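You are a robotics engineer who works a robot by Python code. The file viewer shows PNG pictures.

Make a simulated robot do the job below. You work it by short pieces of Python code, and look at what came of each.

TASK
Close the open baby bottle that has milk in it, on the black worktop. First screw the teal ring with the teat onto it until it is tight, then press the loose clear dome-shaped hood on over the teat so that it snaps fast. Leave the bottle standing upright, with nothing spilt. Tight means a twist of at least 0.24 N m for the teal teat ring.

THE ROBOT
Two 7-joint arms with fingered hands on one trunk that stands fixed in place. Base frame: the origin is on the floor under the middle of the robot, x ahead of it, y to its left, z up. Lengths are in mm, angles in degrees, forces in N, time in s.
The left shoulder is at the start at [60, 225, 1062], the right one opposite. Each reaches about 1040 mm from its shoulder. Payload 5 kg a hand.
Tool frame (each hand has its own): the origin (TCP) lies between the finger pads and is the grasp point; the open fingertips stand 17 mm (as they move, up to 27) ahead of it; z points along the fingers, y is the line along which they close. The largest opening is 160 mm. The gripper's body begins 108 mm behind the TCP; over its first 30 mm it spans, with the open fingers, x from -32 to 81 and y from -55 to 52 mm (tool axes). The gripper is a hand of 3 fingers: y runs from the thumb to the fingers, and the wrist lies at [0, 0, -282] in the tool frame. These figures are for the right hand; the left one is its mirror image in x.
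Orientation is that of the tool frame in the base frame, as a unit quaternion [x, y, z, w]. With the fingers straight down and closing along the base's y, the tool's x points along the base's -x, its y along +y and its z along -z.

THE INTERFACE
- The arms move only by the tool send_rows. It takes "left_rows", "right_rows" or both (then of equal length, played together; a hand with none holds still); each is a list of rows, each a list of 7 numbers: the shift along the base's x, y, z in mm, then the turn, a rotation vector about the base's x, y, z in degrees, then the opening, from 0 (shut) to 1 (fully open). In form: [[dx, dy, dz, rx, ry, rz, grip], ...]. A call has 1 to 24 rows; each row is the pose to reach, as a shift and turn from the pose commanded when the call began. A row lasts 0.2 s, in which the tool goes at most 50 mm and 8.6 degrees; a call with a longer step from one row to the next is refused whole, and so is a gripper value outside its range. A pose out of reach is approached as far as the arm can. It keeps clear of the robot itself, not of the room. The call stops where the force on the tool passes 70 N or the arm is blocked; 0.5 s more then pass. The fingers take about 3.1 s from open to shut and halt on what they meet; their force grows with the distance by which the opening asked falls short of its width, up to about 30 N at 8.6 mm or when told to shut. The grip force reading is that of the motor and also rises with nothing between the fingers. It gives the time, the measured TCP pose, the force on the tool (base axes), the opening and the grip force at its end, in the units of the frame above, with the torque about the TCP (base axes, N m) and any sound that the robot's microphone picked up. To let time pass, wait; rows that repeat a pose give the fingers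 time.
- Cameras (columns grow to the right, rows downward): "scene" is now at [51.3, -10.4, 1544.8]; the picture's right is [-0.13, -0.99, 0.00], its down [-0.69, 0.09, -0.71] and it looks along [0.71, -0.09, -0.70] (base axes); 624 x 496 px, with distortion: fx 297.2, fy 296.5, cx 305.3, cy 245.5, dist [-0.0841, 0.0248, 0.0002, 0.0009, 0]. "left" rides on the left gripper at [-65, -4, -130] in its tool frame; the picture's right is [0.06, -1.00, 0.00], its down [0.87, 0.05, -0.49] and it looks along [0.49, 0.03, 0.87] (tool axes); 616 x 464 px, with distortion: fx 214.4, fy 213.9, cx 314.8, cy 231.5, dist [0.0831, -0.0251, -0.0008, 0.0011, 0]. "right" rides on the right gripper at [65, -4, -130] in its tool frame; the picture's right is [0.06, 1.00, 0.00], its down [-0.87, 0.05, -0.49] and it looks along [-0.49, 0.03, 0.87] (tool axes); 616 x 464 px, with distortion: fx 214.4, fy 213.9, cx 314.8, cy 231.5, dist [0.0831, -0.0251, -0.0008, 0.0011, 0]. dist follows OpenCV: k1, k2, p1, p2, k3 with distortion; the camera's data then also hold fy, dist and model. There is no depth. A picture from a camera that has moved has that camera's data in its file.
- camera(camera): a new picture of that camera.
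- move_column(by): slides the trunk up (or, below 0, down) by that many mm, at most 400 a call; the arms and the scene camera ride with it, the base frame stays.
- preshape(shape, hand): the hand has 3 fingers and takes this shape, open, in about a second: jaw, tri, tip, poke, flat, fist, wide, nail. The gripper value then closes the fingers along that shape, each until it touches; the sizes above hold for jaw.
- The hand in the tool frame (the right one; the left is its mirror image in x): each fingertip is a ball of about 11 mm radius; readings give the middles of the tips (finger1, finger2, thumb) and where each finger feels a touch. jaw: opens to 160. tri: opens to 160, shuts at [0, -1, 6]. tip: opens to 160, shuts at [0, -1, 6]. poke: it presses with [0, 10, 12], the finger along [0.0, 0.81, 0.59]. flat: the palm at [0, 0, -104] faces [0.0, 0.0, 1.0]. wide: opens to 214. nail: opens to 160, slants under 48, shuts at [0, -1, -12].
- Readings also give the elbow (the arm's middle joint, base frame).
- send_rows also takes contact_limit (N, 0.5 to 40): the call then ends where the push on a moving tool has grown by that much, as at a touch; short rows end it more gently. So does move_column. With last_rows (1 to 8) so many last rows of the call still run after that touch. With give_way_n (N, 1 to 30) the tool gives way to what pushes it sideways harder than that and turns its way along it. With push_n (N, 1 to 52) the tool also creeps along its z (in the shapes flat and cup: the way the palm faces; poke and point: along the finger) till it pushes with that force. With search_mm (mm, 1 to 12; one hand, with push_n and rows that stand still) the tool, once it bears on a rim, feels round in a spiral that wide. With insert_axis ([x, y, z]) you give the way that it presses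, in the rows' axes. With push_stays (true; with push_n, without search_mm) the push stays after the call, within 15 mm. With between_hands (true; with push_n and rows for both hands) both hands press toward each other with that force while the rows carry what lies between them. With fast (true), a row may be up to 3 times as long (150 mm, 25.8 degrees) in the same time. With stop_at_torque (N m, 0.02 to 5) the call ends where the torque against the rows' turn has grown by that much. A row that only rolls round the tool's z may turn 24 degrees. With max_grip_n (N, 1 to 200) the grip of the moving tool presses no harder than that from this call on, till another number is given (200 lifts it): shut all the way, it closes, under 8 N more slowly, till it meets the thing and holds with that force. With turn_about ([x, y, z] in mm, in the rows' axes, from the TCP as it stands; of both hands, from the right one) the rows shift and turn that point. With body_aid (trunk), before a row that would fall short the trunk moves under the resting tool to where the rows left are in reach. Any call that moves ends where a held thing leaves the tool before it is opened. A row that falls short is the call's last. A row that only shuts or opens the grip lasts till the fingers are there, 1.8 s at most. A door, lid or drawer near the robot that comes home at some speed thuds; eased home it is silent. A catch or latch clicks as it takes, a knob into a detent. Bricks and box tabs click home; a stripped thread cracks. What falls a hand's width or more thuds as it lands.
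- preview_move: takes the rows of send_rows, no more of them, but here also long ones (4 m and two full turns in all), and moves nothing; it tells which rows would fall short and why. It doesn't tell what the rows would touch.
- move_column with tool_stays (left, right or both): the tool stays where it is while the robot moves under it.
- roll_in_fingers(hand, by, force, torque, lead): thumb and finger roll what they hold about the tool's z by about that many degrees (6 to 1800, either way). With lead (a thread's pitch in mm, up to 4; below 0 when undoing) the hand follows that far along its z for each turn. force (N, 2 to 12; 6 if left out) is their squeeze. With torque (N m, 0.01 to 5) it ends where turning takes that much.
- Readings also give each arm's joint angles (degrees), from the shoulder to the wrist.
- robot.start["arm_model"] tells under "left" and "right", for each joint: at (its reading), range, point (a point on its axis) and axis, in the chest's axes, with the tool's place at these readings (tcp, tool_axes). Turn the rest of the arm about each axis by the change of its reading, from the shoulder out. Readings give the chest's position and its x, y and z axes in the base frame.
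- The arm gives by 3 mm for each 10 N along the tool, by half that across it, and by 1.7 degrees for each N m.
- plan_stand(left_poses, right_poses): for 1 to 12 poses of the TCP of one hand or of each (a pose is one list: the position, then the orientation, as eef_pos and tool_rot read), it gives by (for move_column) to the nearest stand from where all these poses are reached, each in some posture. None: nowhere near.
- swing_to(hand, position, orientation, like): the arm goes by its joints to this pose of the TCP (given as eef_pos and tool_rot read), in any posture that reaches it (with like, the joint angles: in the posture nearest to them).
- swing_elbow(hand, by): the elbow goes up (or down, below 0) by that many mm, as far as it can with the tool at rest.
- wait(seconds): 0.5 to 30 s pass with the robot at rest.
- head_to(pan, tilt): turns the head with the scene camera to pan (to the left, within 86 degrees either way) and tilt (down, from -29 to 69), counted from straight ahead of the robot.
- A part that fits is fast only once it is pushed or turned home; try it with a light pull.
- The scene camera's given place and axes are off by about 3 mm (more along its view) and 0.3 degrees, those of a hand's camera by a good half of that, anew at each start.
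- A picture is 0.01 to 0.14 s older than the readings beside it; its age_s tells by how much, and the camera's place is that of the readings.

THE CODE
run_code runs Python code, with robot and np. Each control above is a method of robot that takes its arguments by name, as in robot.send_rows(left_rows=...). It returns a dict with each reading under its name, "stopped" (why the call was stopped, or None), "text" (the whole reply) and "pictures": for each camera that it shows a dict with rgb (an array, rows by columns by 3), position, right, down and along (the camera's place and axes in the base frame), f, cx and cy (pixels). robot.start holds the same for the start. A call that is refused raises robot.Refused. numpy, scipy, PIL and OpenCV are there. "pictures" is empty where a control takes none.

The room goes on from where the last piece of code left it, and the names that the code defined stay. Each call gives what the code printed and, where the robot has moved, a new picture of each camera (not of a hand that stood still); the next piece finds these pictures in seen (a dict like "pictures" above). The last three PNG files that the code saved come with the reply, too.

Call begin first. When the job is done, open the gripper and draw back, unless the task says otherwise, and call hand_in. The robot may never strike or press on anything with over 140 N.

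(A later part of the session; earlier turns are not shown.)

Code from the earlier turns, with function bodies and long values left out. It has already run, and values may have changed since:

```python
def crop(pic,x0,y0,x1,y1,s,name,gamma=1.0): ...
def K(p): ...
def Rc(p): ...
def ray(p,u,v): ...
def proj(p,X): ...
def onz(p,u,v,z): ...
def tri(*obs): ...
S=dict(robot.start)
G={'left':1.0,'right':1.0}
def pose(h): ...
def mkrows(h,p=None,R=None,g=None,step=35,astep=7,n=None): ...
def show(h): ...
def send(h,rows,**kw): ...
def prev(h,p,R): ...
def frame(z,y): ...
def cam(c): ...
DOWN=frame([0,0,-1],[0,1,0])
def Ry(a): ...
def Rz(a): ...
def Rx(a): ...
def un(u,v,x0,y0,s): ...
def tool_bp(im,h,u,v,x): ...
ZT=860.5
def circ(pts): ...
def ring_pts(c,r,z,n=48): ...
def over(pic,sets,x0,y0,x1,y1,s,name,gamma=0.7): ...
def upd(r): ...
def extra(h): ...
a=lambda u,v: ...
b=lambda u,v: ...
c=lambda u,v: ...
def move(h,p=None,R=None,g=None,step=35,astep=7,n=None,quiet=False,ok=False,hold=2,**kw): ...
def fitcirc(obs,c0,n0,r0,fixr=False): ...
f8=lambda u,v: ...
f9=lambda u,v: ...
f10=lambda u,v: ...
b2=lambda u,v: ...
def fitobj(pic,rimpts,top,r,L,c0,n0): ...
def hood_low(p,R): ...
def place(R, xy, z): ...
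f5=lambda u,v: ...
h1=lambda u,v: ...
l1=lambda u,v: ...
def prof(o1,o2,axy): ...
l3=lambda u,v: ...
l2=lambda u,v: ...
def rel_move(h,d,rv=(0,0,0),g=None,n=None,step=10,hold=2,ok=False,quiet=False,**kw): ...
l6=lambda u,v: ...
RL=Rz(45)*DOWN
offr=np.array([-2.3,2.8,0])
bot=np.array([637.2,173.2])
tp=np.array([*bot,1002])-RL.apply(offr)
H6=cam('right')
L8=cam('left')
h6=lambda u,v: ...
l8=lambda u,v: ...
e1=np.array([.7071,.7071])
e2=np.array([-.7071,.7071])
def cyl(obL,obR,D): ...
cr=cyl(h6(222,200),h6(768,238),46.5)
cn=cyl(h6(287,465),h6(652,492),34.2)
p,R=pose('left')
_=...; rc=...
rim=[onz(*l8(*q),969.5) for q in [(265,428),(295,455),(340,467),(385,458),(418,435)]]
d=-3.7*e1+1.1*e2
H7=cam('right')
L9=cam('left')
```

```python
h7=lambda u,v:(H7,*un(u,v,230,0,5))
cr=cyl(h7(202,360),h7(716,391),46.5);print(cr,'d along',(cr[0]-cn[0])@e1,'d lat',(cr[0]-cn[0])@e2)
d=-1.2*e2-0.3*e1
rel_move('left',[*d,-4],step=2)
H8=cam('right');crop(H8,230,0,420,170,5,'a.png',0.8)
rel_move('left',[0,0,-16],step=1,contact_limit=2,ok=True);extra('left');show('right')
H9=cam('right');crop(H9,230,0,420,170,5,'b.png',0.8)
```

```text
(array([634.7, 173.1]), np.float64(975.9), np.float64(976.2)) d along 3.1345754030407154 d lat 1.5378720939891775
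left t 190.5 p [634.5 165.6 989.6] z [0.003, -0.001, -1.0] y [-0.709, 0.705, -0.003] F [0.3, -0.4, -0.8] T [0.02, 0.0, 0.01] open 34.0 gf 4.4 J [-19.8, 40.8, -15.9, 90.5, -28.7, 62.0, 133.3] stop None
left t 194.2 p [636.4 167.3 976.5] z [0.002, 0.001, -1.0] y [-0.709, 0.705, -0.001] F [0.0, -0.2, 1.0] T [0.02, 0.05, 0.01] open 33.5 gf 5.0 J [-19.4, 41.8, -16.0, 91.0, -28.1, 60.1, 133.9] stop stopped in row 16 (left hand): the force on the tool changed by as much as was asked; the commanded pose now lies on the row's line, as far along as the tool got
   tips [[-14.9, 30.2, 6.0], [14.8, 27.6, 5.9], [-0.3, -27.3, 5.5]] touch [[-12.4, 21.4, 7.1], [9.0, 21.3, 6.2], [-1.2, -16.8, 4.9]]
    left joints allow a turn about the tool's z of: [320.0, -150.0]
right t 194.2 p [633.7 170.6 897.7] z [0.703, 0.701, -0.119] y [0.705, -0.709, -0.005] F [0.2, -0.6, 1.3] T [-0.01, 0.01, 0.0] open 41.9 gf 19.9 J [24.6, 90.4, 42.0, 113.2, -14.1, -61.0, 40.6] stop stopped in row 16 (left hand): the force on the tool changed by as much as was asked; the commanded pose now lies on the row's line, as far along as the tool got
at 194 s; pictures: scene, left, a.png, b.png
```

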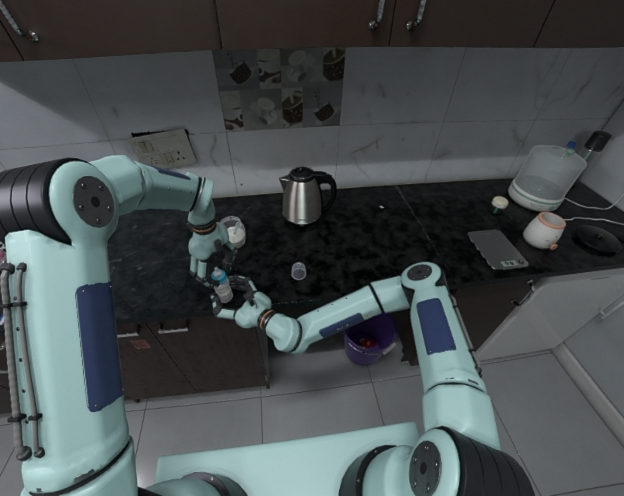

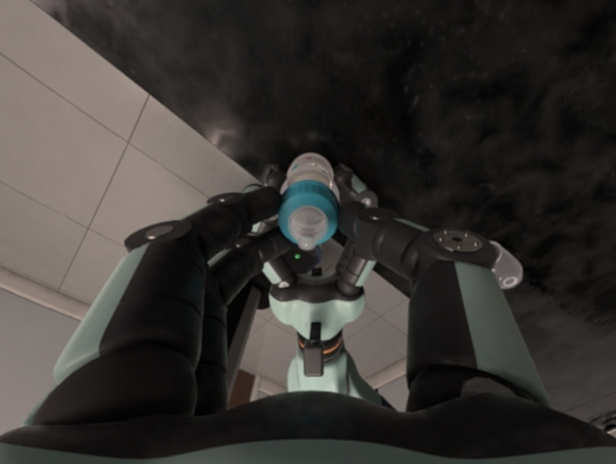

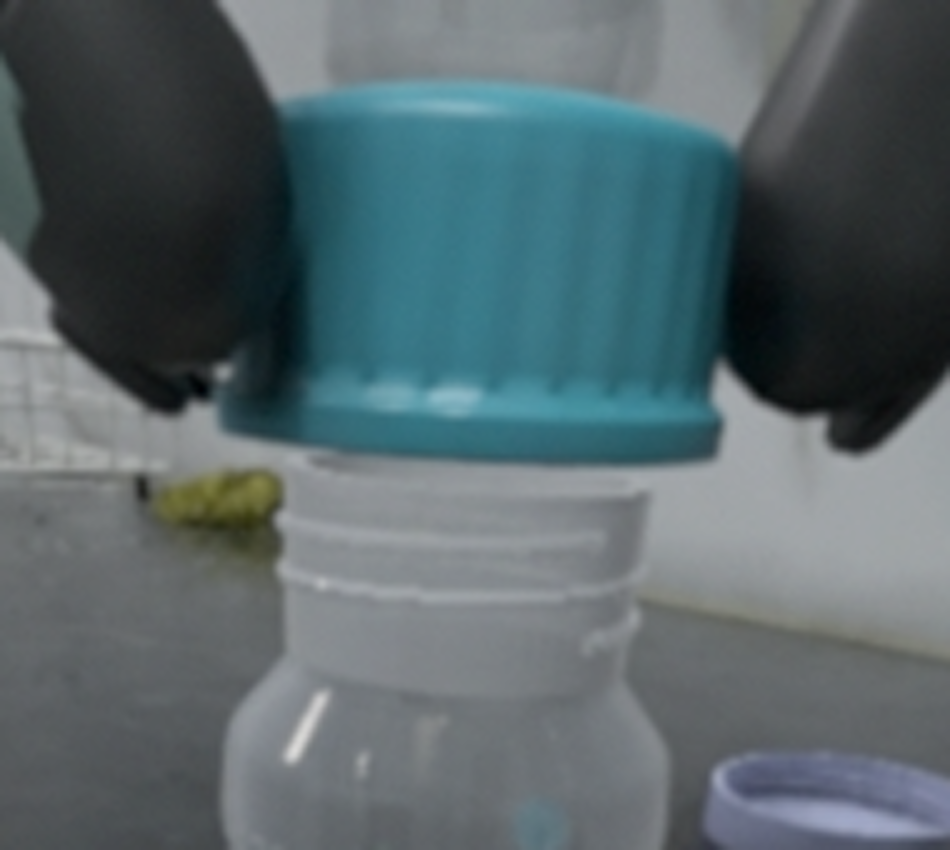

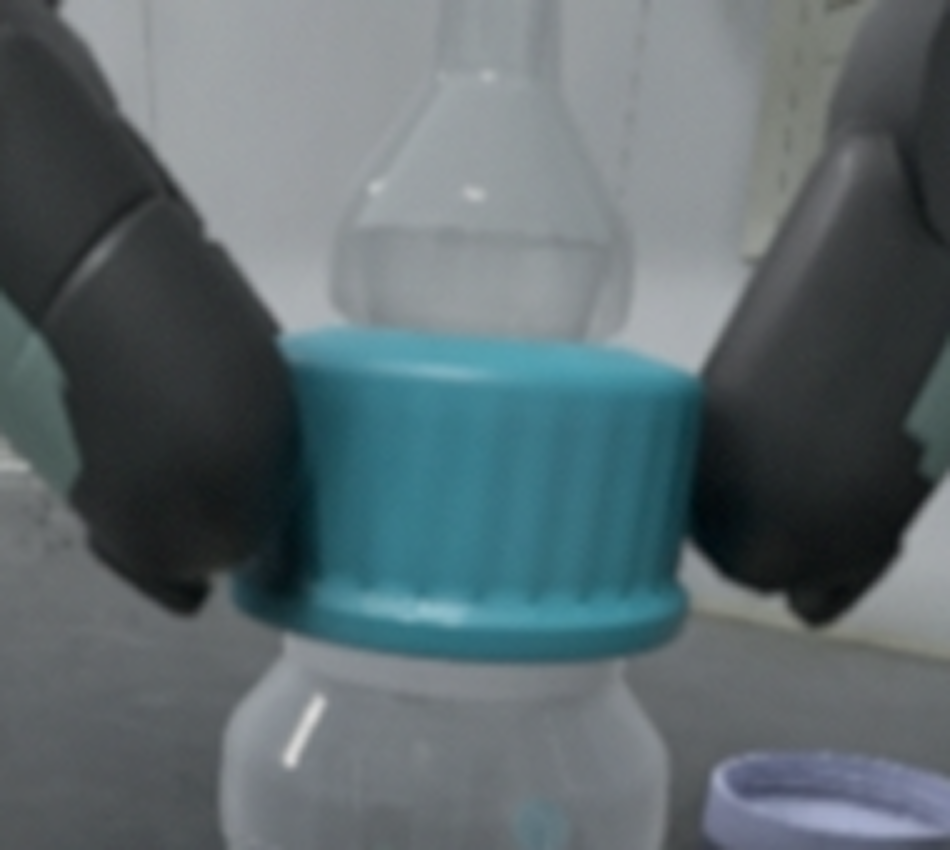

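```python
send('left',[[0,0,0,0,0,0,0]]*4,max_grip_n=12);show('left');extra('left')
def ringoff():
    p,R=pose('left');c,_=circ(S['left_fingertips']);return R.apply([c[0],c[1],0])
def turn(deg,dstep=7.5,tq=0.15,push=3,ta=None):
    n=int(np.ceil(abs(deg)/dstep));rows=[[0,0,0,0,0,-deg*i/n,0] for i in range(1,n+1)];rows+=[rows[-1]]*min(3,24-n)
    if ta is None: ta=ringoff()
    kw={}
    if push: kw['push_n']=push
    r=send('left',rows,turn_about=[float(x) for x in ta],stop_at_torque=tq,**kw)
    show('left');extra('left');print('   right F',S['right_force'],'T',S['right_torque'],'open',S['right_opening']);return r
print(ringoff())
r=turn(90)
H10=cam('right');crop(H10,200,0,440,290,3,'a.png',0.8)
```

```text
left t 195.1 p [636.3 167.2 976.5] z [0.003, -0.001, -1.0] y [-0.709, 0.705, -0.003] F [-0.5, 0.4, 1.0] T [0.01, 0.01, -0.02] open 33.2 gf 8.5 J [-19.4, 41.8, -15.9, 91.0, -28.1, 60.1, 133.9] stop None
   tips [[-14.9, 28.7, 6.1], [15.7, 27.2, 6.4], [-0.3, -27.3, 5.5]] touch [[-13.2, 20.7, 7.0], [9.3, 20.6, 6.0], [-1.1, -16.6, 5.5]]
    left joints allow a turn about the tool's z of: [320.0, -150.0]
[-1.1  2.3 -0. ]
left t 198.3 p [630.6 168.2 973.9] z [-0.002, 0.005, -1.0] y [0.704, 0.71, 0.002] F [-1.5, 3.0, 3.2] T [0.03, -0.02, 0.07] open 32.8 gf 12.2 J [-7.8, 40.6, 1.2, 91.7, -43.1, 63.3, 53.3] stop None
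   tips [[-14.9, 28.7, 6.1], [14.7, 27.4, 5.5], [-0.1, -26.0, 4.5]] touch [[-12.5, 21.0, 5.9], [8.8, 21.0, 6.1], [-1.5, -17.1, 4.3]]
    left joints allow a turn about the tool's z of: [240.0, -240.0]
   right F [0.7, -2.2, -0.3] T [0.07, 0.09, -0.04] open 41.9
at 198 s; pictures: scene, left, a.png
```

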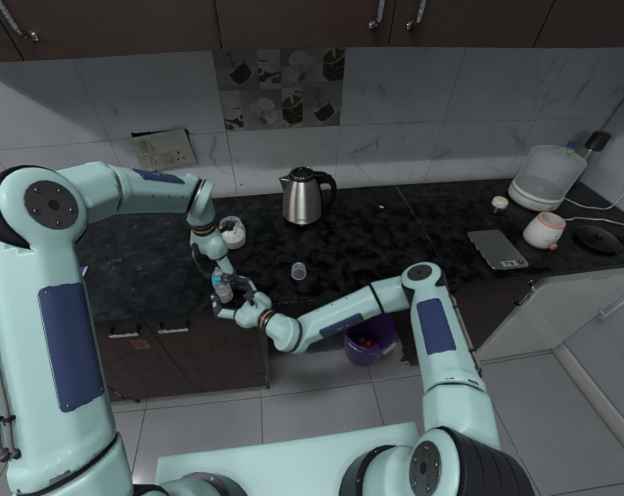

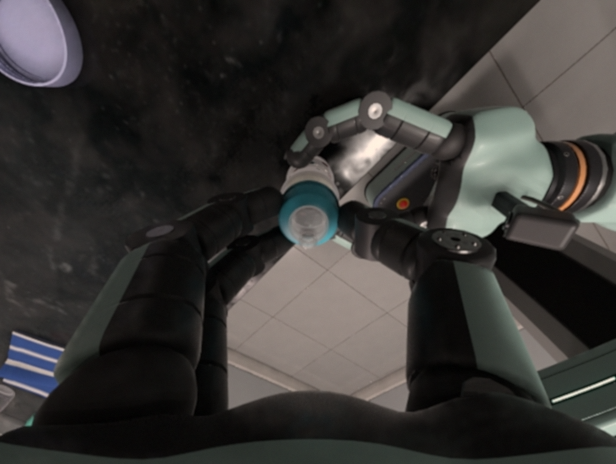

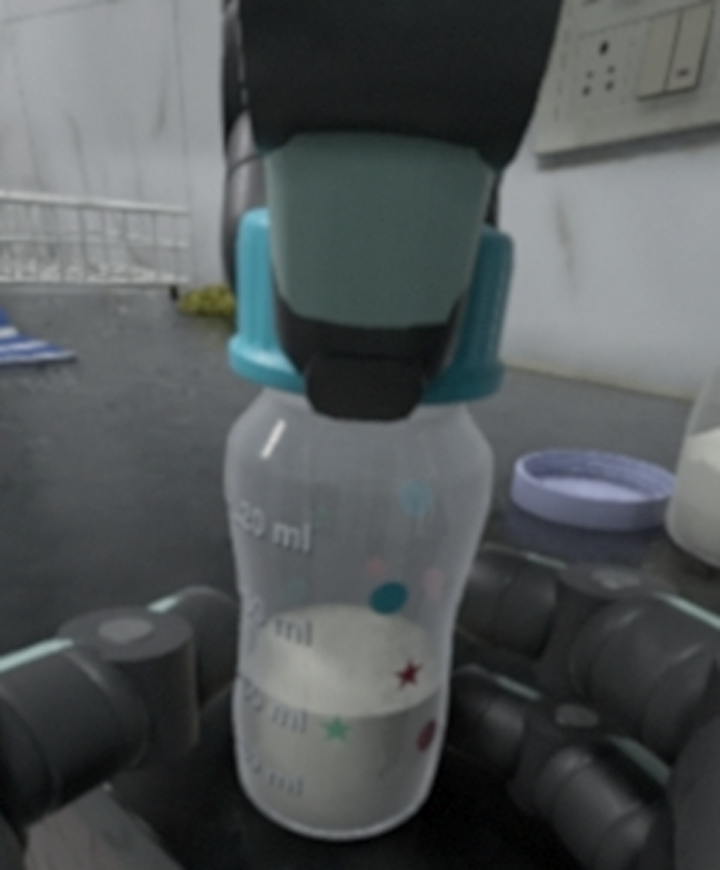

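```python
def relax():
    upd(robot.wait(seconds=0.6));F=np.array(S['left_force'])
    rel_move('left',[F[0]*0.2,F[1]*0.2,0],quiet=True);print('   relax',F,'->',S['left_force'],S['left_torque'])
def ro(): return pose('left')[1].apply([-1.6,2.8,0])
relax()
r=turn(90,ta=ro())
H11=cam('right');crop(H11,230,0,420,170,4,'a.png',0.8)
if not r['stopped']:
    relax();r=turn(90,ta=ro())
```

```text
relax [-2.3  1.7  2.2] -> [-2.1, 1.2, 2.2] [0.02, -0.01, 0.09]
left t 202.8 p [632.  172.6 974.3] z [-0.001, 0.008, -1.0] y [0.707, -0.707, -0.007] F [0.1, 1.2, 3.0] T [-0.03, 0.05, 0.05] open 32.4 gf 12.5 J [1.9, 41.5, 15.0, 91.6, -54.9, 67.6, -31.2] stop None
   tips [[-14.9, 28.7, 6.1], [14.9, 25.8, 5.6], [0.2, -26.0, 6.0]] touch [[-12.6, 21.4, 6.1], [9.5, 20.3, 6.0], [-2.1, -19.0, 5.2]]
    left joints allow a turn about the tool's z of: [150.0, -330.0]
   right F [-0.6, -2.2, 1.0] T [0.01, -0.03, -0.04] open 41.9
   relax [0.5 1.9 2.9] -> [0.3, 1.9, 2.4] [-0.03, -0.02, 0.03]
left t 207.3 p [636.9 170.5 973.1] z [0.008, 0.003, -1.0] y [-0.706, -0.708, -0.008] F [0.3, 0.0, 3.4] T [0.04, -0.02, 0.07] open 32.8 gf 11.8 J [8.8, 43.6, 25.7, 91.1, -63.8, 71.6, -117.4] stop None
   tips [[-14.9, 28.7, 6.1], [14.8, 26.0, 6.0], [-0.3, -26.1, 5.5]] touch [[-13.4, 21.8, 5.8], [8.9, 20.5, 5.2], [-2.0, -17.5, 5.0]]
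    left joints allow a turn about the tool's z of: [50.0, -360.0]
   right F [-0.3, -1.4, -0.9] T [0.02, 0.0, -0.03] open 41.9
at 207 s; pictures: scene, left, a.png
```

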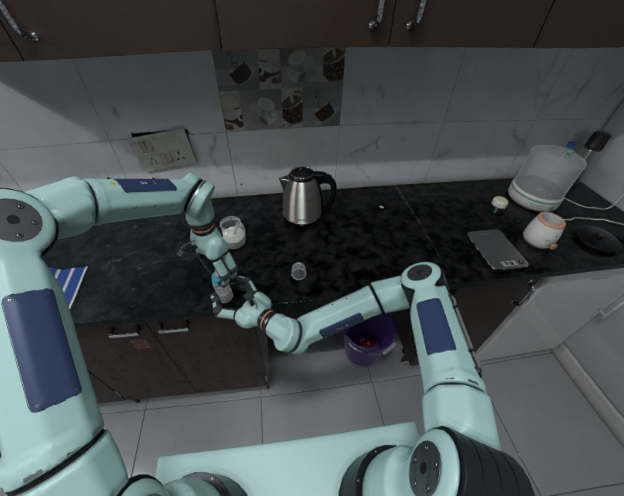

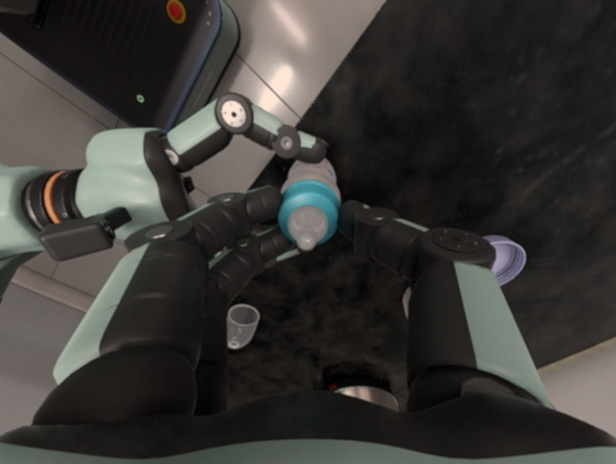

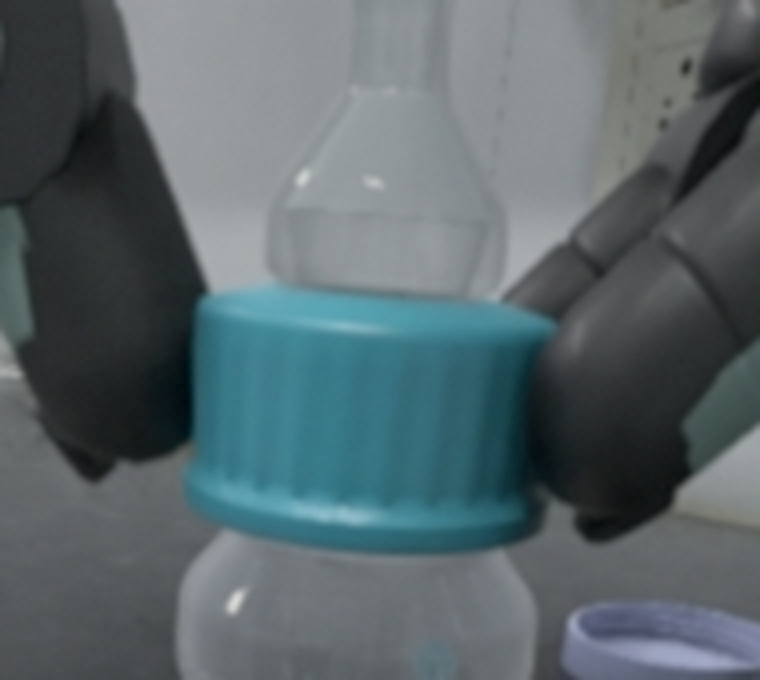

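```python
ta=ro()
send('left',[[0,0,0,0,0,0,0.35]]*3);show('left');extra('left')
H12=cam('right');crop(H12,230,0,420,170,4,'a.png',0.8)
def back(deg):
    n=int(np.ceil(abs(deg)/8));rows=[[0,0,0,0,0,deg*i/n,G['left']] for i in range(1,n+1)];rows+=[rows[-1]]*min(2,24-n)
    r=send('left',rows,turn_about=[float(x) for x in ro()]);show('left')
    if r['stopped']: raise RuntimeError(r['stopped'])
back(135);back(135)
H13=cam('right');crop(H13,200,0,440,170,4,'b.png',0.8)
```

```text
left t 209.1 p [636.3 171.5 971.2] z [0.006, 0.004, -1.0] y [-0.703, -0.711, -0.007] F [-0.6, -0.2, 0.1] T [0.02, -0.04, 0.01] open 56.5 gf 0.1 J [8.8, 43.7, 25.7, 91.1, -63.7, 71.6, -117.2] stop None
   tips [[-14.8, 38.8, 5.4], [15.1, 39.5, 5.7], [0.0, -39.5, 4.3]] touch None
    left joints allow a turn about the tool's z of: [50.0, -360.0]
left t 213.0 p [631.1 171.3 972.1] z [0.001, 0.004, -1.0] y [1.0, 0.006, 0.001] F [0.0, 0.6, -0.4] T [0.01, -0.02, -0.01] open 56.2 gf 0.1 J [-4.9, 40.8, 5.0, 92.0, -46.4, 63.6, 10.4] stop None
left t 216.9 p [635.7 166.8 972.2] z [-0.0, -0.004, -1.0] y [-0.709, 0.705, -0.003] F [0.3, 0.4, 0.3] T [0.0, 0.01, -0.03] open 56.2 gf 0.0 J [-23.5, 43.3, -22.5, 90.9, -21.6, 59.1, 129.4] stop None
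at 217 s; pictures: scene, left, a.png, b.png
```

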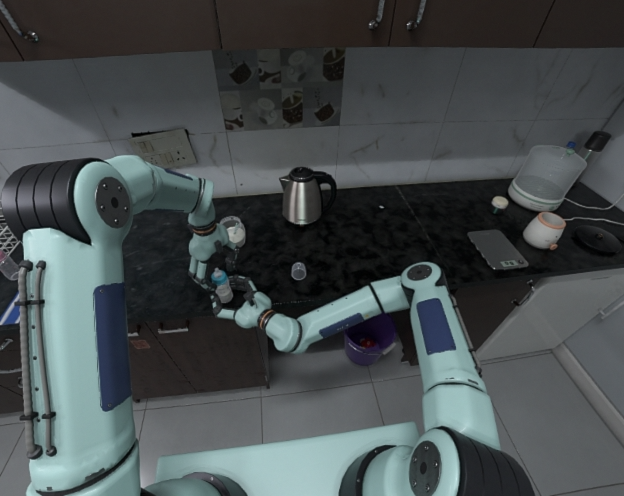

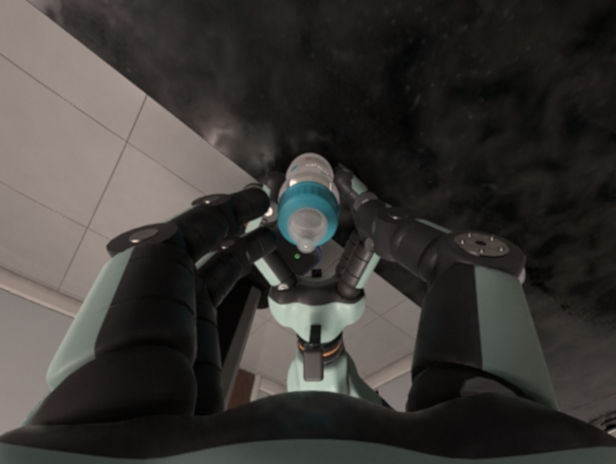

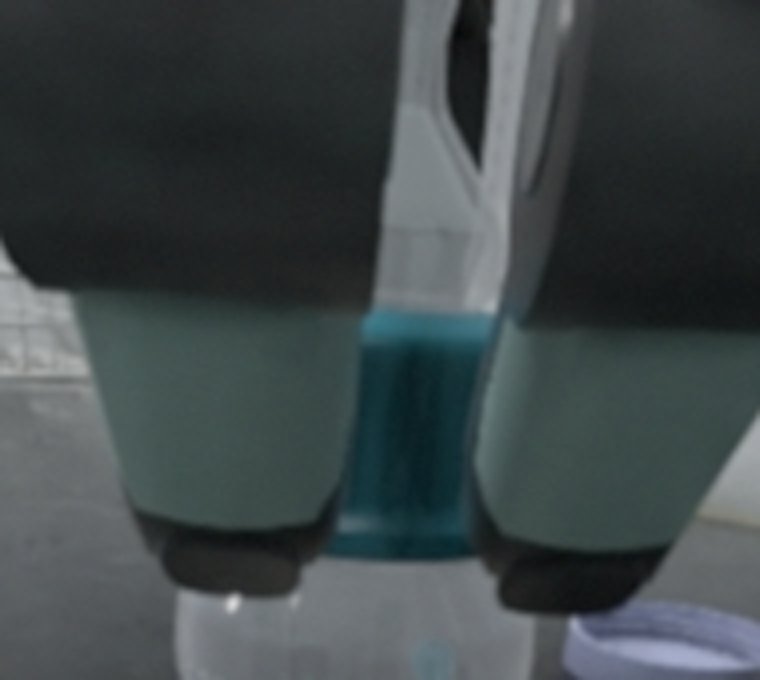

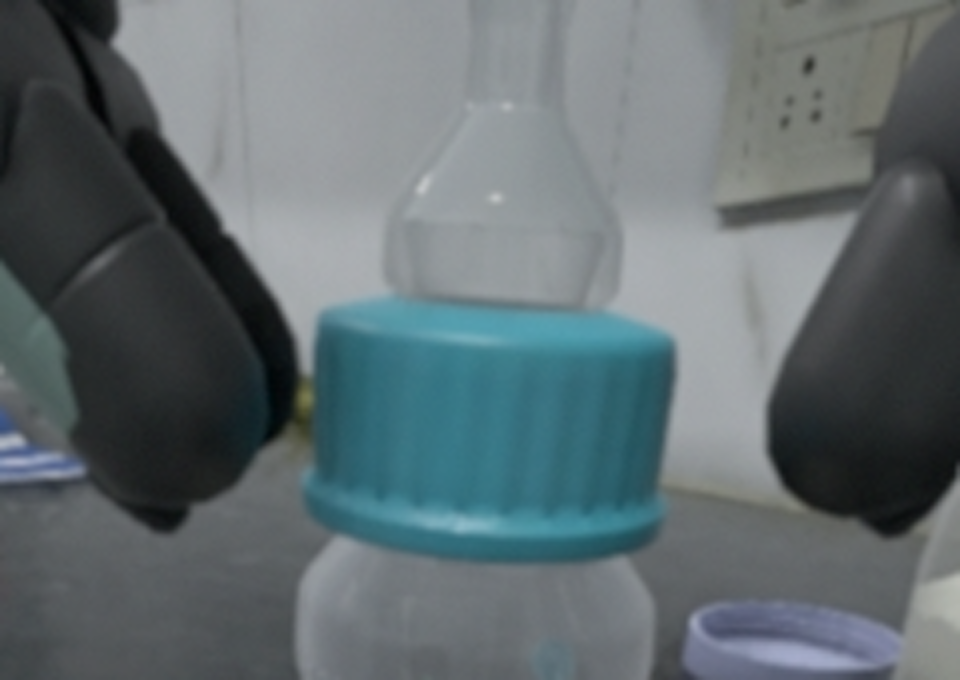

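```python
rel_move('left',[*(1.5*e2),0],quiet=True)
send('left',[[0,0,0,0,0,0,0]]*2,max_grip_n=7)
send('left',[[0,0,0,0,0,0,0]]*8,max_grip_n=20);show('left');extra('left');print(circ(S['left_fingertips']))
relax()
def ro(): return pose('left')[1].apply([-1.2,2.2,0])
r=turn(63,dstep=3,ta=ro(),tq=0.13,push=2)
H14=cam('right');crop(H14,200,0,440,290,3,'a.png',0.8)
```

```text
left t 221.5 p [633.7 168.1 972.6] z [-0.004, -0.002, -1.0] y [-0.706, 0.708, 0.002] F [-1.6, 0.3, 0.3] T [0.03, 0.03, -0.02] open 33.2 gf 19.8 J [-23.5, 43.1, -22.6, 91.2, -21.7, 59.0, 129.3] stop None
   tips [[-14.5, 27.4, 6.1], [16.1, 24.3, 5.8], [0.3, -27.4, 4.3]] touch [[-12.0, 20.6, 6.7], [9.3, 19.0, 6.4], [-1.9, -18.2, 4.0]]
    left joints allow a turn about the tool's z of: [330.0, -150.0]
(array([-1.7,  1.5]), 57.9)
   relax [-0.6 -0.3  0. ] -> [-0.4, 1.1, 0.9] [0.06, 0.0, -0.05]
left t 227.8 p [630.9 167.2 970.3] z [-0.003, 0.007, -1.0] y [0.308, 0.951, 0.005] F [-0.7, 3.4, 2.1] T [0.13, -0.03, 0.01] open 33.2 gf 19.9 J [-15.0, 41.3, -9.4, 91.9, -34.1, 60.2, 75.4] stop None
   tips [[-14.5, 27.4, 6.1], [16.1, 24.3, 5.8], [0.3, -27.4, 4.3]] touch [[-12.0, 20.4, 6.0], [8.6, 18.3, 5.8], [-1.8, -18.1, 4.0]]
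    left joints allow a turn about the tool's z of: [260.0, -210.0]
   right F [1.7, -2.5, 0.9] T [0.01, 0.1, -0.02] open 41.8
at 228 s; pictures: scene, left, a.png
```

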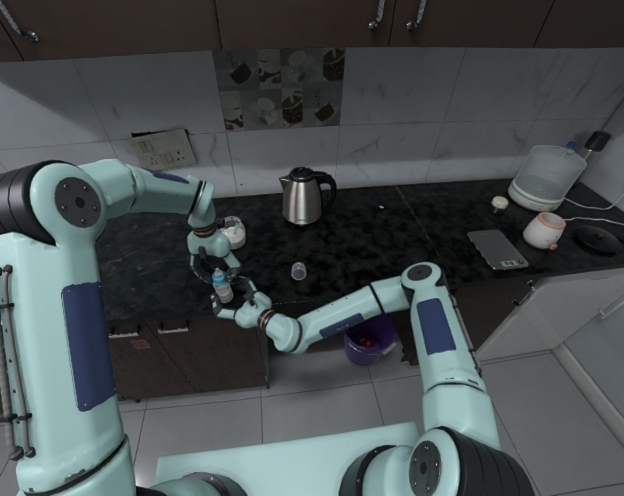

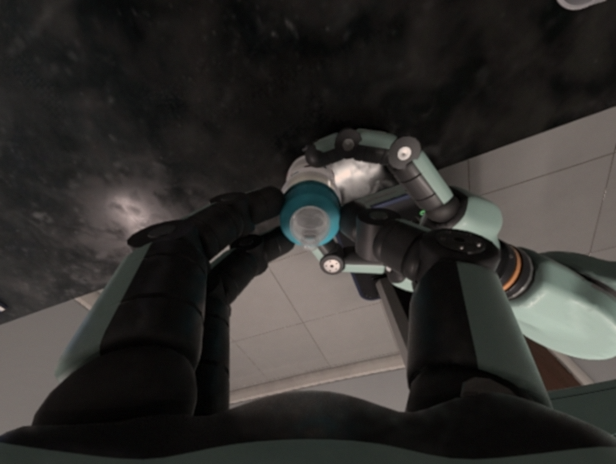

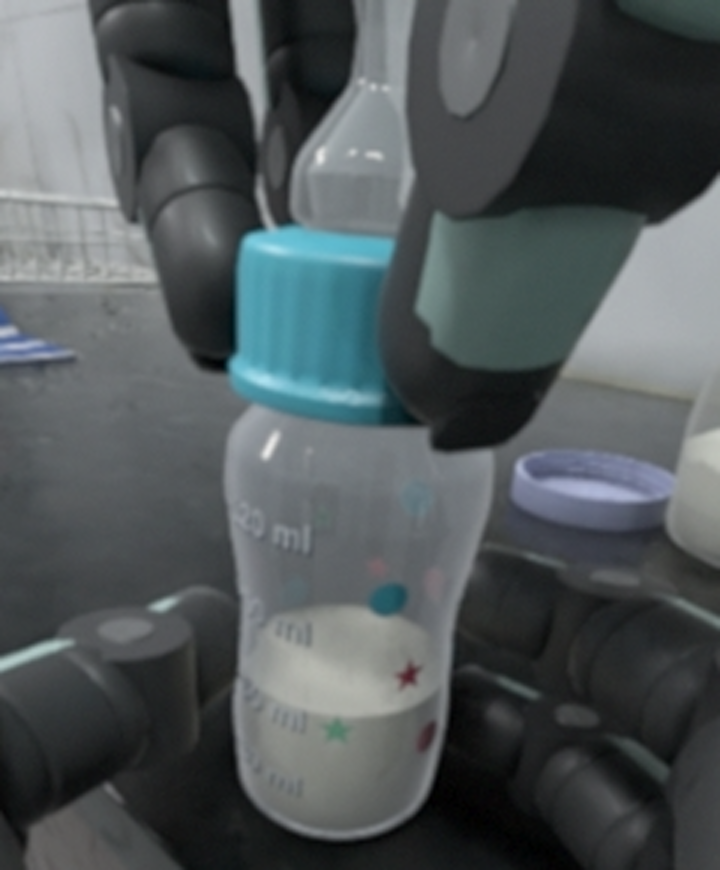

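```python
relax()
r=turn(63,dstep=3,ta=ro(),tq=0.13,push=2)
if not r['stopped']:
    relax();r=turn(63,dstep=3,ta=ro(),tq=0.13,push=2)
H15=cam('right');crop(H15,200,0,440,290,3,'a.png',0.8)
```

```text
relax [-1.   2.7  2.8] -> [-2.0, 2.1, 1.6] [0.13, -0.01, 0.08]
left t 230.8 p [631.7 168.4 970. ] z [-0.0, 0.006, -1.0] y [0.518, 0.855, 0.005] F [-1.4, 1.5, 0.8] T [0.07, 0.02, 0.1] open 32.9 gf 20.0 J [-13.2, 41.0, -6.9, 92.1, -36.4, 60.5, 63.6] stop stopped in row 6 (left hand): the torque grew by the amount asked; the commanded pose is now the measured one
   tips [[-14.5, 27.4, 6.1], [16.1, 24.3, 5.8], [0.3, -27.4, 4.3]] touch [[-11.8, 20.7, 5.7], [8.9, 18.4, 6.2], [-2.0, -18.2, 5.7]]
    left joints allow a turn about the tool's z of: [250.0, -230.0]
   right F [0.8, -0.5, 0.0] T [0.0, 0.06, -0.07] open 41.8
at 231 s; pictures: scene, left, a.png
```

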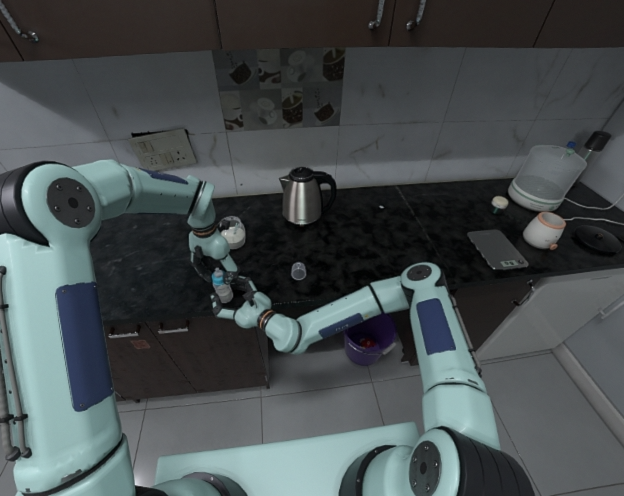

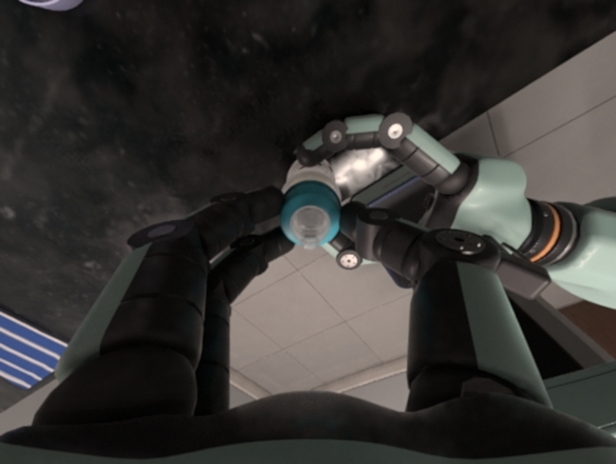

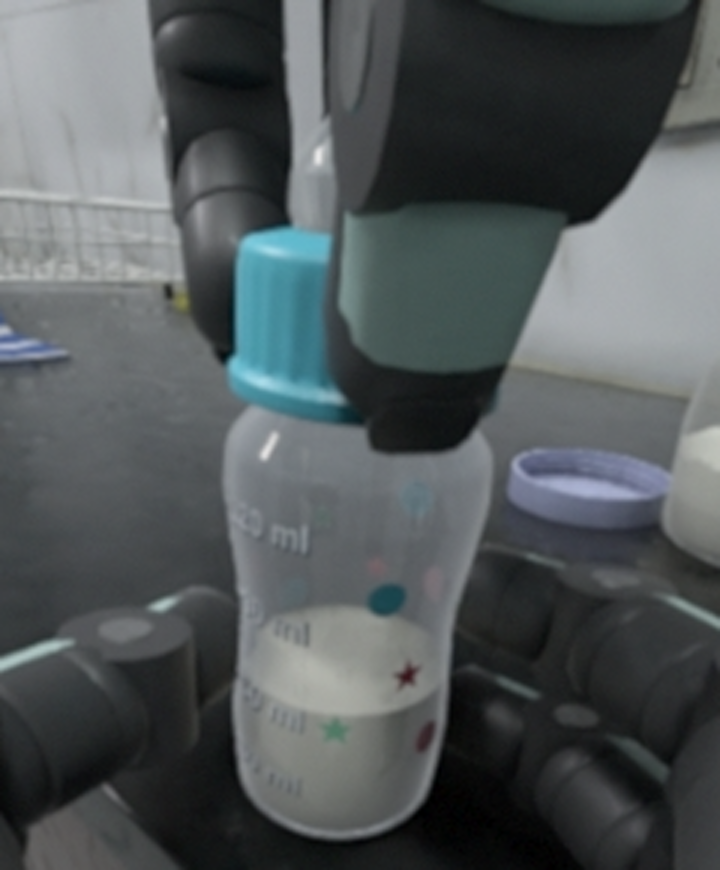

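```python
def yaw(h):
    y=pose(h)[1].as_matrix()[:,1];return round(float(np.degrees(np.arctan2(y[1],y[0]))),1)
def tq():
    upd(robot.wait(seconds=1));T=[S['left_torque'],S['right_torque']]
    print('yaw L',yaw('left'),'R',yaw('right'),'T',T,'F',S['left_force'],S['right_force'],'gf',S['left_gripper_force'],[l for l in S['text'].split('\n') if 'sound' in l or 'crack' in l]);return S['left_torque'][2]
t=tq()
for i in range(10):
    if t>=0.31: break
    send('left',[[0,0,-0.02,0,0,-a_,0] for a_ in (1,2,2,2)],turn_about=[float(x) for x in ro()],stop_at_torque=0.25)
    print('  ',S['stopped'],S['left_torque'],[l for l in S['text'].split('\n') if 'sound' in l or 'crack' in l])
    t=tq()
H16=cam('right');crop(H16,200,0,440,290,3,'a.png',0.8)
```

```text
yaw L 58.8 R -45.6 T [[0.03, -0.01, 0.06], [-0.02, 0.06, -0.08]] F [-0.1, 0.6, 0.1] [-0.1, -0.3, 0.6] gf 19.8 []
   None [0.08, 0.0, 0.17] []
yaw L 56.6 R -45.7 T [[0.03, 0.03, 0.22], [-0.05, 0.01, -0.21]] F [-0.8, 0.6, 0.1] [0.1, -0.2, 1.2] gf 20.3 []
   None [0.1, 0.0, 0.27] []
yaw L 55.1 R -45.9 T [[0.09, 0.03, 0.25], [-0.03, 0.03, -0.26]] F [-1.5, 1.5, -0.3] [0.3, -1.0, 2.1] gf 20.5 []
   None [0.06, -0.02, 0.23] []
yaw L 53.0 R -45.9 T [[0.13, 0.01, 0.25], [-0.06, 0.02, -0.24]] F [-0.5, 0.4, 0.5] [0.2, -0.5, 1.5] gf 19.8 []
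   None [0.08, 0.0, 0.28] []
yaw L 51.1 R -45.8 T [[0.08, 0.04, 0.29], [-0.03, 0.07, -0.31]] F [-0.9, 1.2, 1.0] [0.3, -0.4, 1.2] gf 20.4 []
   None [0.06, -0.01, 0.31] []
yaw L 49.1 R -45.9 T [[0.08, 0.03, 0.3], [-0.04, 0.03, -0.3]] F [-0.6, 1.9, 0.3] [-0.5, -1.2, 1.1] gf 19.9 []
   None [0.08, 0.05, 0.37] []
yaw L 47.1 R -45.8 T [[0.06, -0.01, 0.33], [-0.03, 0.03, -0.34]] F [0.2, 1.2, 2.9] [1.1, -1.6, 0.5] gf 20.7 []
at 244 s; pictures: scene, left, a.png
```

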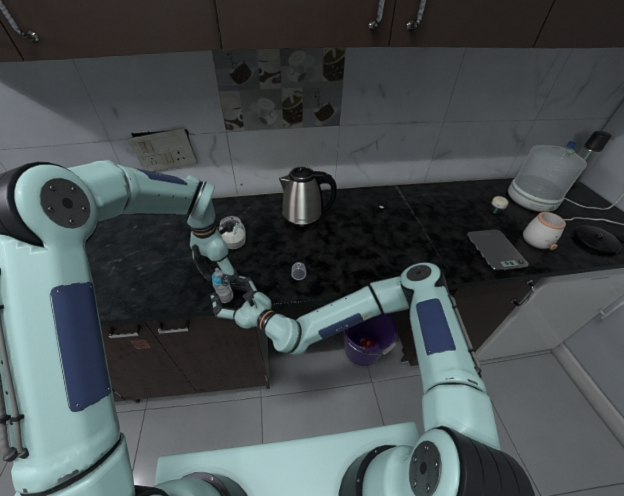

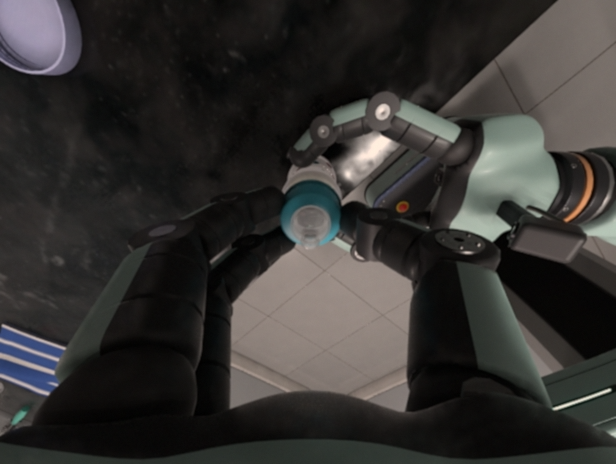

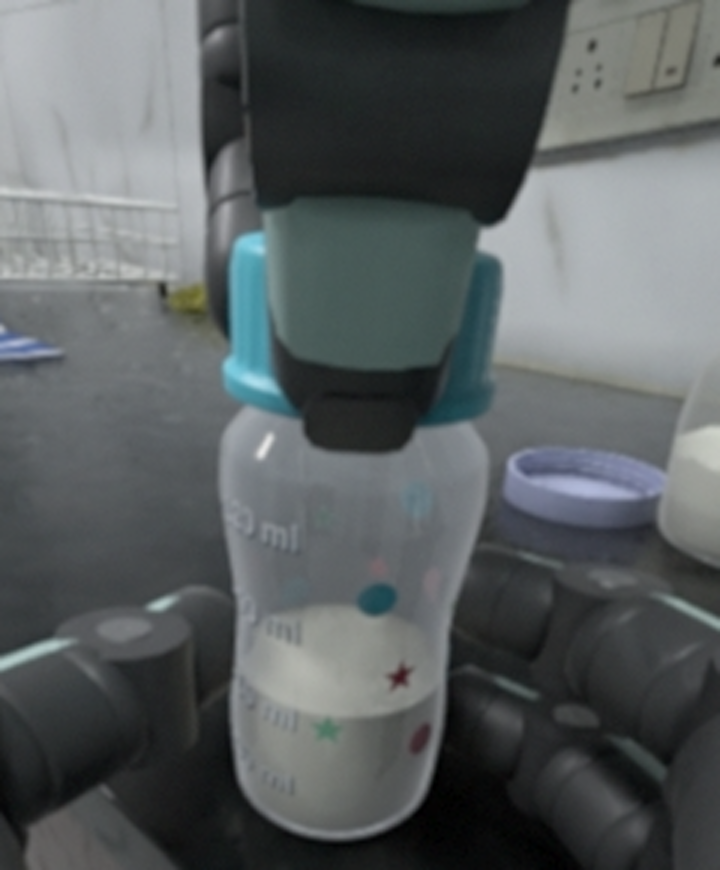

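```python
send('left',[[0,0,-0.02,0,0,-a_,0] for a_ in (1,2,2,2)],turn_about=[float(x) for x in ro()],stop_at_torque=0.2)
t=tq()
send('left',[[0,0,0,0,0,a_,0] for a_ in (0.5,1,1,1)],turn_about=[float(x) for x in ro()]);t=tq()
send('left',[[0,0,0,0,0,0,0.38]]*3);show('left');extra('left')
pring=pose('left')[0]+ro();print('ring axis',pring)
rel_move('left',[0,0,60],step=10)
H17=cam('right');crop(H17,200,0,440,290,3,'a.png',0.8)
```

```text
yaw L 45.3 R -46.0 T [[0.09, 0.01, 0.37], [-0.02, 0.04, -0.36]] F [0.3, 0.8, 2.8] [1.4, -1.6, 1.4] gf 19.9 []
yaw L 45.9 R -46.0 T [[0.04, 0.0, 0.3], [-0.03, 0.04, -0.33]] F [-0.5, 0.7, 4.9] [1.4, -0.9, 0.3] gf 19.7 []
left t 249.9 p [630.8 169.9 970.5] z [0.002, 0.01, -1.0] y [0.695, 0.719, 0.009] F [0.3, 0.0, -0.8] T [0.01, -0.01, 0.01] open 60.3 gf 0.1 J [-11.7, 40.8, -4.6, 92.4, -38.6, 60.6, 52.3] stop None
   tips [[-15.0, 41.2, 6.5], [14.9, 40.7, 6.5], [0.2, -42.1, 5.1]] touch None
    left joints allow a turn about the tool's z of: [240.0, -240.0]
ring axis [633.2 170.6 970.5]
left t 251.6 p [ 630.6  168.8 1029.3] z [0.004, 0.0, -1.0] y [0.703, 0.711, 0.003] F [-0.5, -0.3, -0.2] T [-0.01, 0.01, 0.01] open 60.8 gf 0.0 J [-13.3, 36.6, -4.3, 89.4, -39.3, 69.2, 47.3] stop None
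at 252 s; pictures: scene, left, a.png
```

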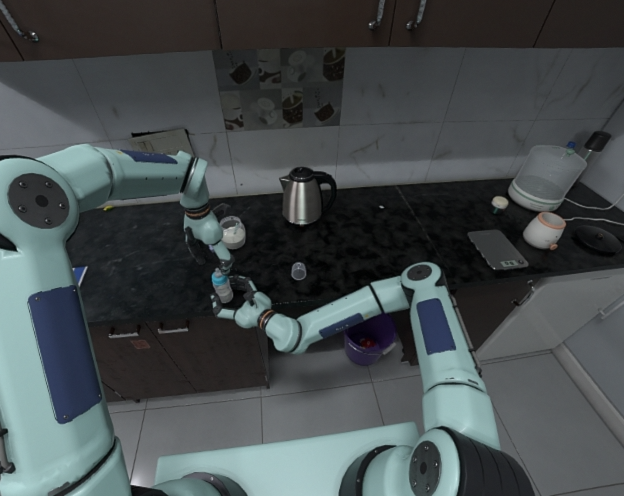

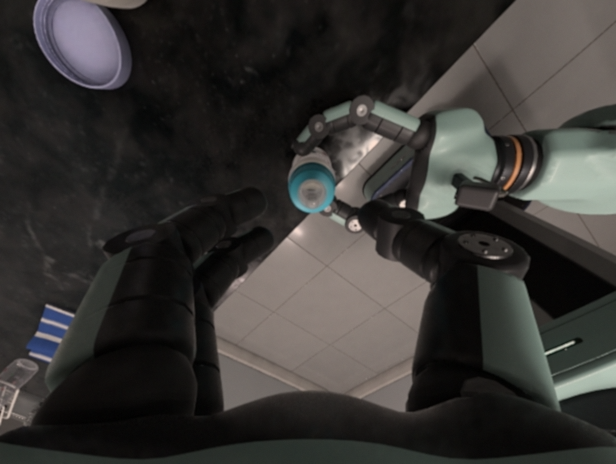

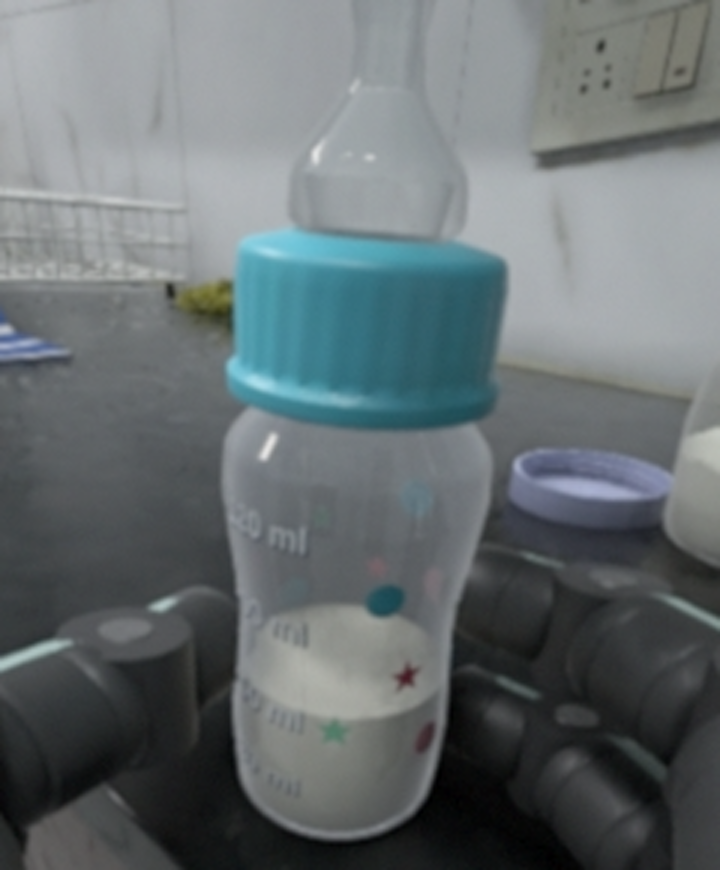

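```python
prev('left',[702,-72,1000],DOWN)
move('left',[670,80,1040],DOWN,step=20,astep=6,g=0.45)
prev('left',[702,-72,950],DOWN)
move('left',[702,-72,990],DOWN,step=20)
move('left',[702,-72,945],DOWN,step=15)
L10=cam('left');crop(L10,250,110,390,250,6,'a.png',0.8)
```

```text
every row is in reach
left fingertips at the last pose, as now bent (base frame): [[717.0, -30.0, 994.0], [687.0, -31.0, 993.0], [703.0, -113.0, 995.0]]
left t 254.1 p [ 669.8   79.3 1040.1] z [-0.006, -0.002, -1.0] y [0.004, 1.0, -0.002] F [0.3, -0.1, 0.0] T [0.03, 0.0, -0.03] open 71.5 gf 0.1 J [-24.8, 46.9, -12.8, 74.4, -32.7, 77.5, 88.5] stop None
every row is in reach
left fingertips at the last pose, as now bent (base frame): [[717.0, -25.0, 944.0], [687.0, -25.0, 943.0], [703.0, -119.0, 945.0]]
left t 256.3 p [700.5 -71.3 990.9] z [-0.0, 0.002, -1.0] y [-0.004, 1.0, 0.002] F [-0.4, -0.7, 1.0] T [0.01, -0.02, -0.01] open 71.5 gf 0.1 J [-31.3, 66.3, -12.4, 51.0, -32.0, 85.7, 93.5] stop None
left t 257.6 p [704.  -71.  943.7] z [-0.0, 0.002, -1.0] y [-0.004, 1.0, 0.002] F [-0.1, 0.2, -0.6] T [-0.03, 0.01, 0.04] open 71.5 gf 0.1 J [-29.4, 69.1, -10.5, 52.6, -31.7, 79.8, 96.5] stop None
at 258 s; pictures: scene, left, a.png
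```

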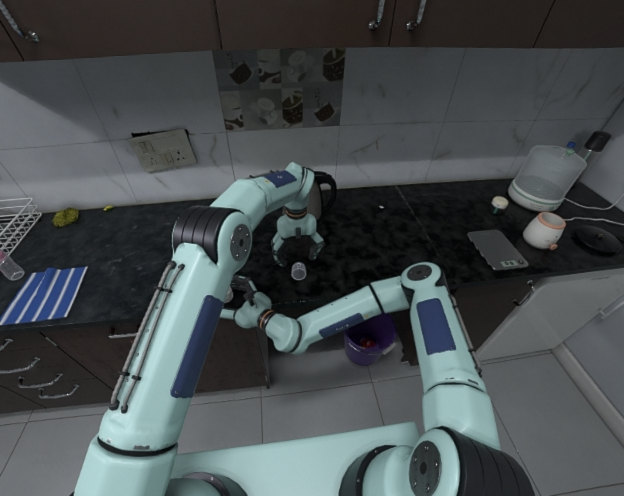

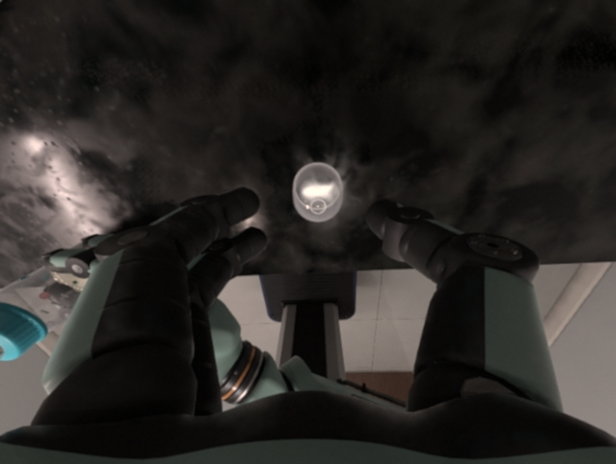

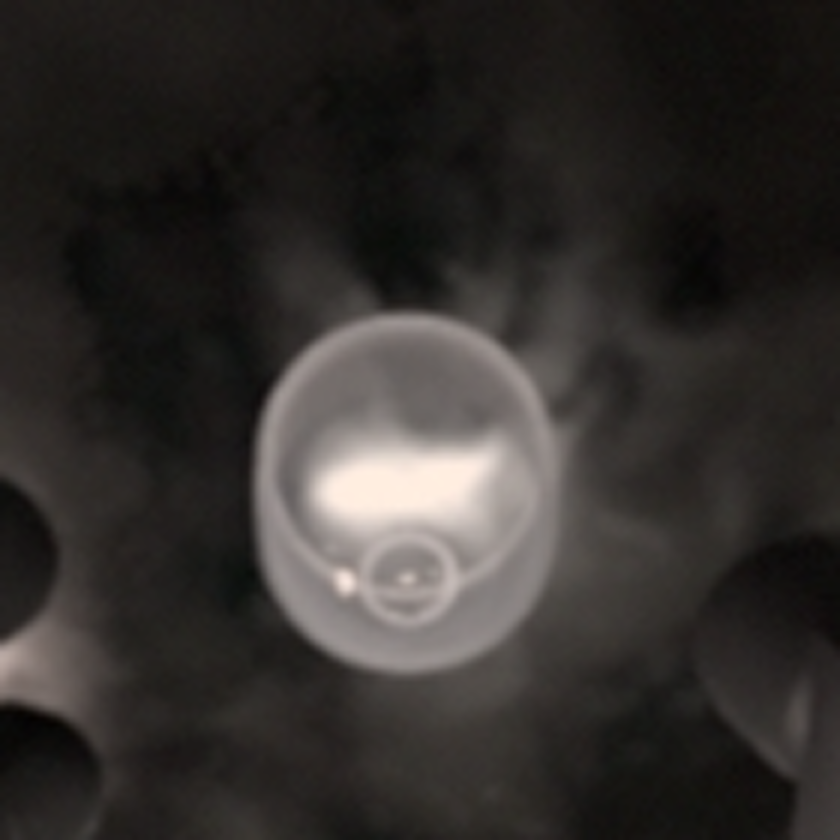

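```python
l10=lambda u,v:(L10,*un(u,v,250,110,6))
p,R=pose('left')
c1,d1=circ([onz(*l10(*q),ZT+0.5) for q in [(256,460),(298,356),(405,311),(510,356),(553,460),(405,600)]])
c2=onz(*l10(408,578),ZT+48.2)[:2];print(c1,d1,c2,p)
rel=(c1+c2)/2-p[:2]-np.array([-1.0,4.2]);print(rel)
rel_move('left',[*rel,895-p[2]],g=0.41,step=7)
rel_move('left',[0,0,-20],step=1.5,contact_limit=2,ok=True);extra('left')
rel_move('left',[0,0,1.5])
L11=cam('left');crop(L11,230,150,400,300,5,'a.png',0.7)
```

```text
[700.7 -74.2] 49.8 [700.1 -74.3] [704.  -71.  943.7]
[-2.6 -7.5]
left t 259.7 p [701.6 -78.7 896.5] z [-0.0, 0.002, -1.0] y [-0.004, 1.0, 0.002] F [-0.1, -0.3, 0.0] T [0.0, -0.02, -0.01] open 65.9 gf 0.1 J [-28.8, 72.6, -10.3, 53.4, -30.1, 74.6, 99.2] stop None
left t 262.9 p [701.4 -79.7 877.5] z [-0.0, 0.002, -1.0] y [-0.004, 1.0, 0.002] F [0.5, -0.3, 0.4] T [0.04, -0.02, 0.02] open 65.8 gf 0.0 J [-28.4, 73.9, -10.3, 53.5, -29.6, 72.8, 99.9] stop stopped in row 13 (left hand): the force on the tool changed by as much as was asked; the commanded pose now lies on the row's line, as far along as the tool got
   tips [[-15.0, 43.1, 6.3], [15.8, 43.2, 6.9], [-0.9, -44.8, 5.1]] touch [None, [15.8, 44.8, 19.6], None]
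    left joints allow a turn about the tool's z of: [280.0, -110.0]
left t 263.6 p [701.5 -79.1 881.1] z [-0.0, 0.002, -1.0] y [-0.004, 1.0, 0.002] F [0.2, 0.5, 0.0] T [-0.02, 0.01, 0.0] open 66.0 gf 0.0 J [-28.4, 73.8, -10.3, 53.2, -29.7, 73.2, 99.7] stop None
at 264 s; pictures: scene, left, a.png
```

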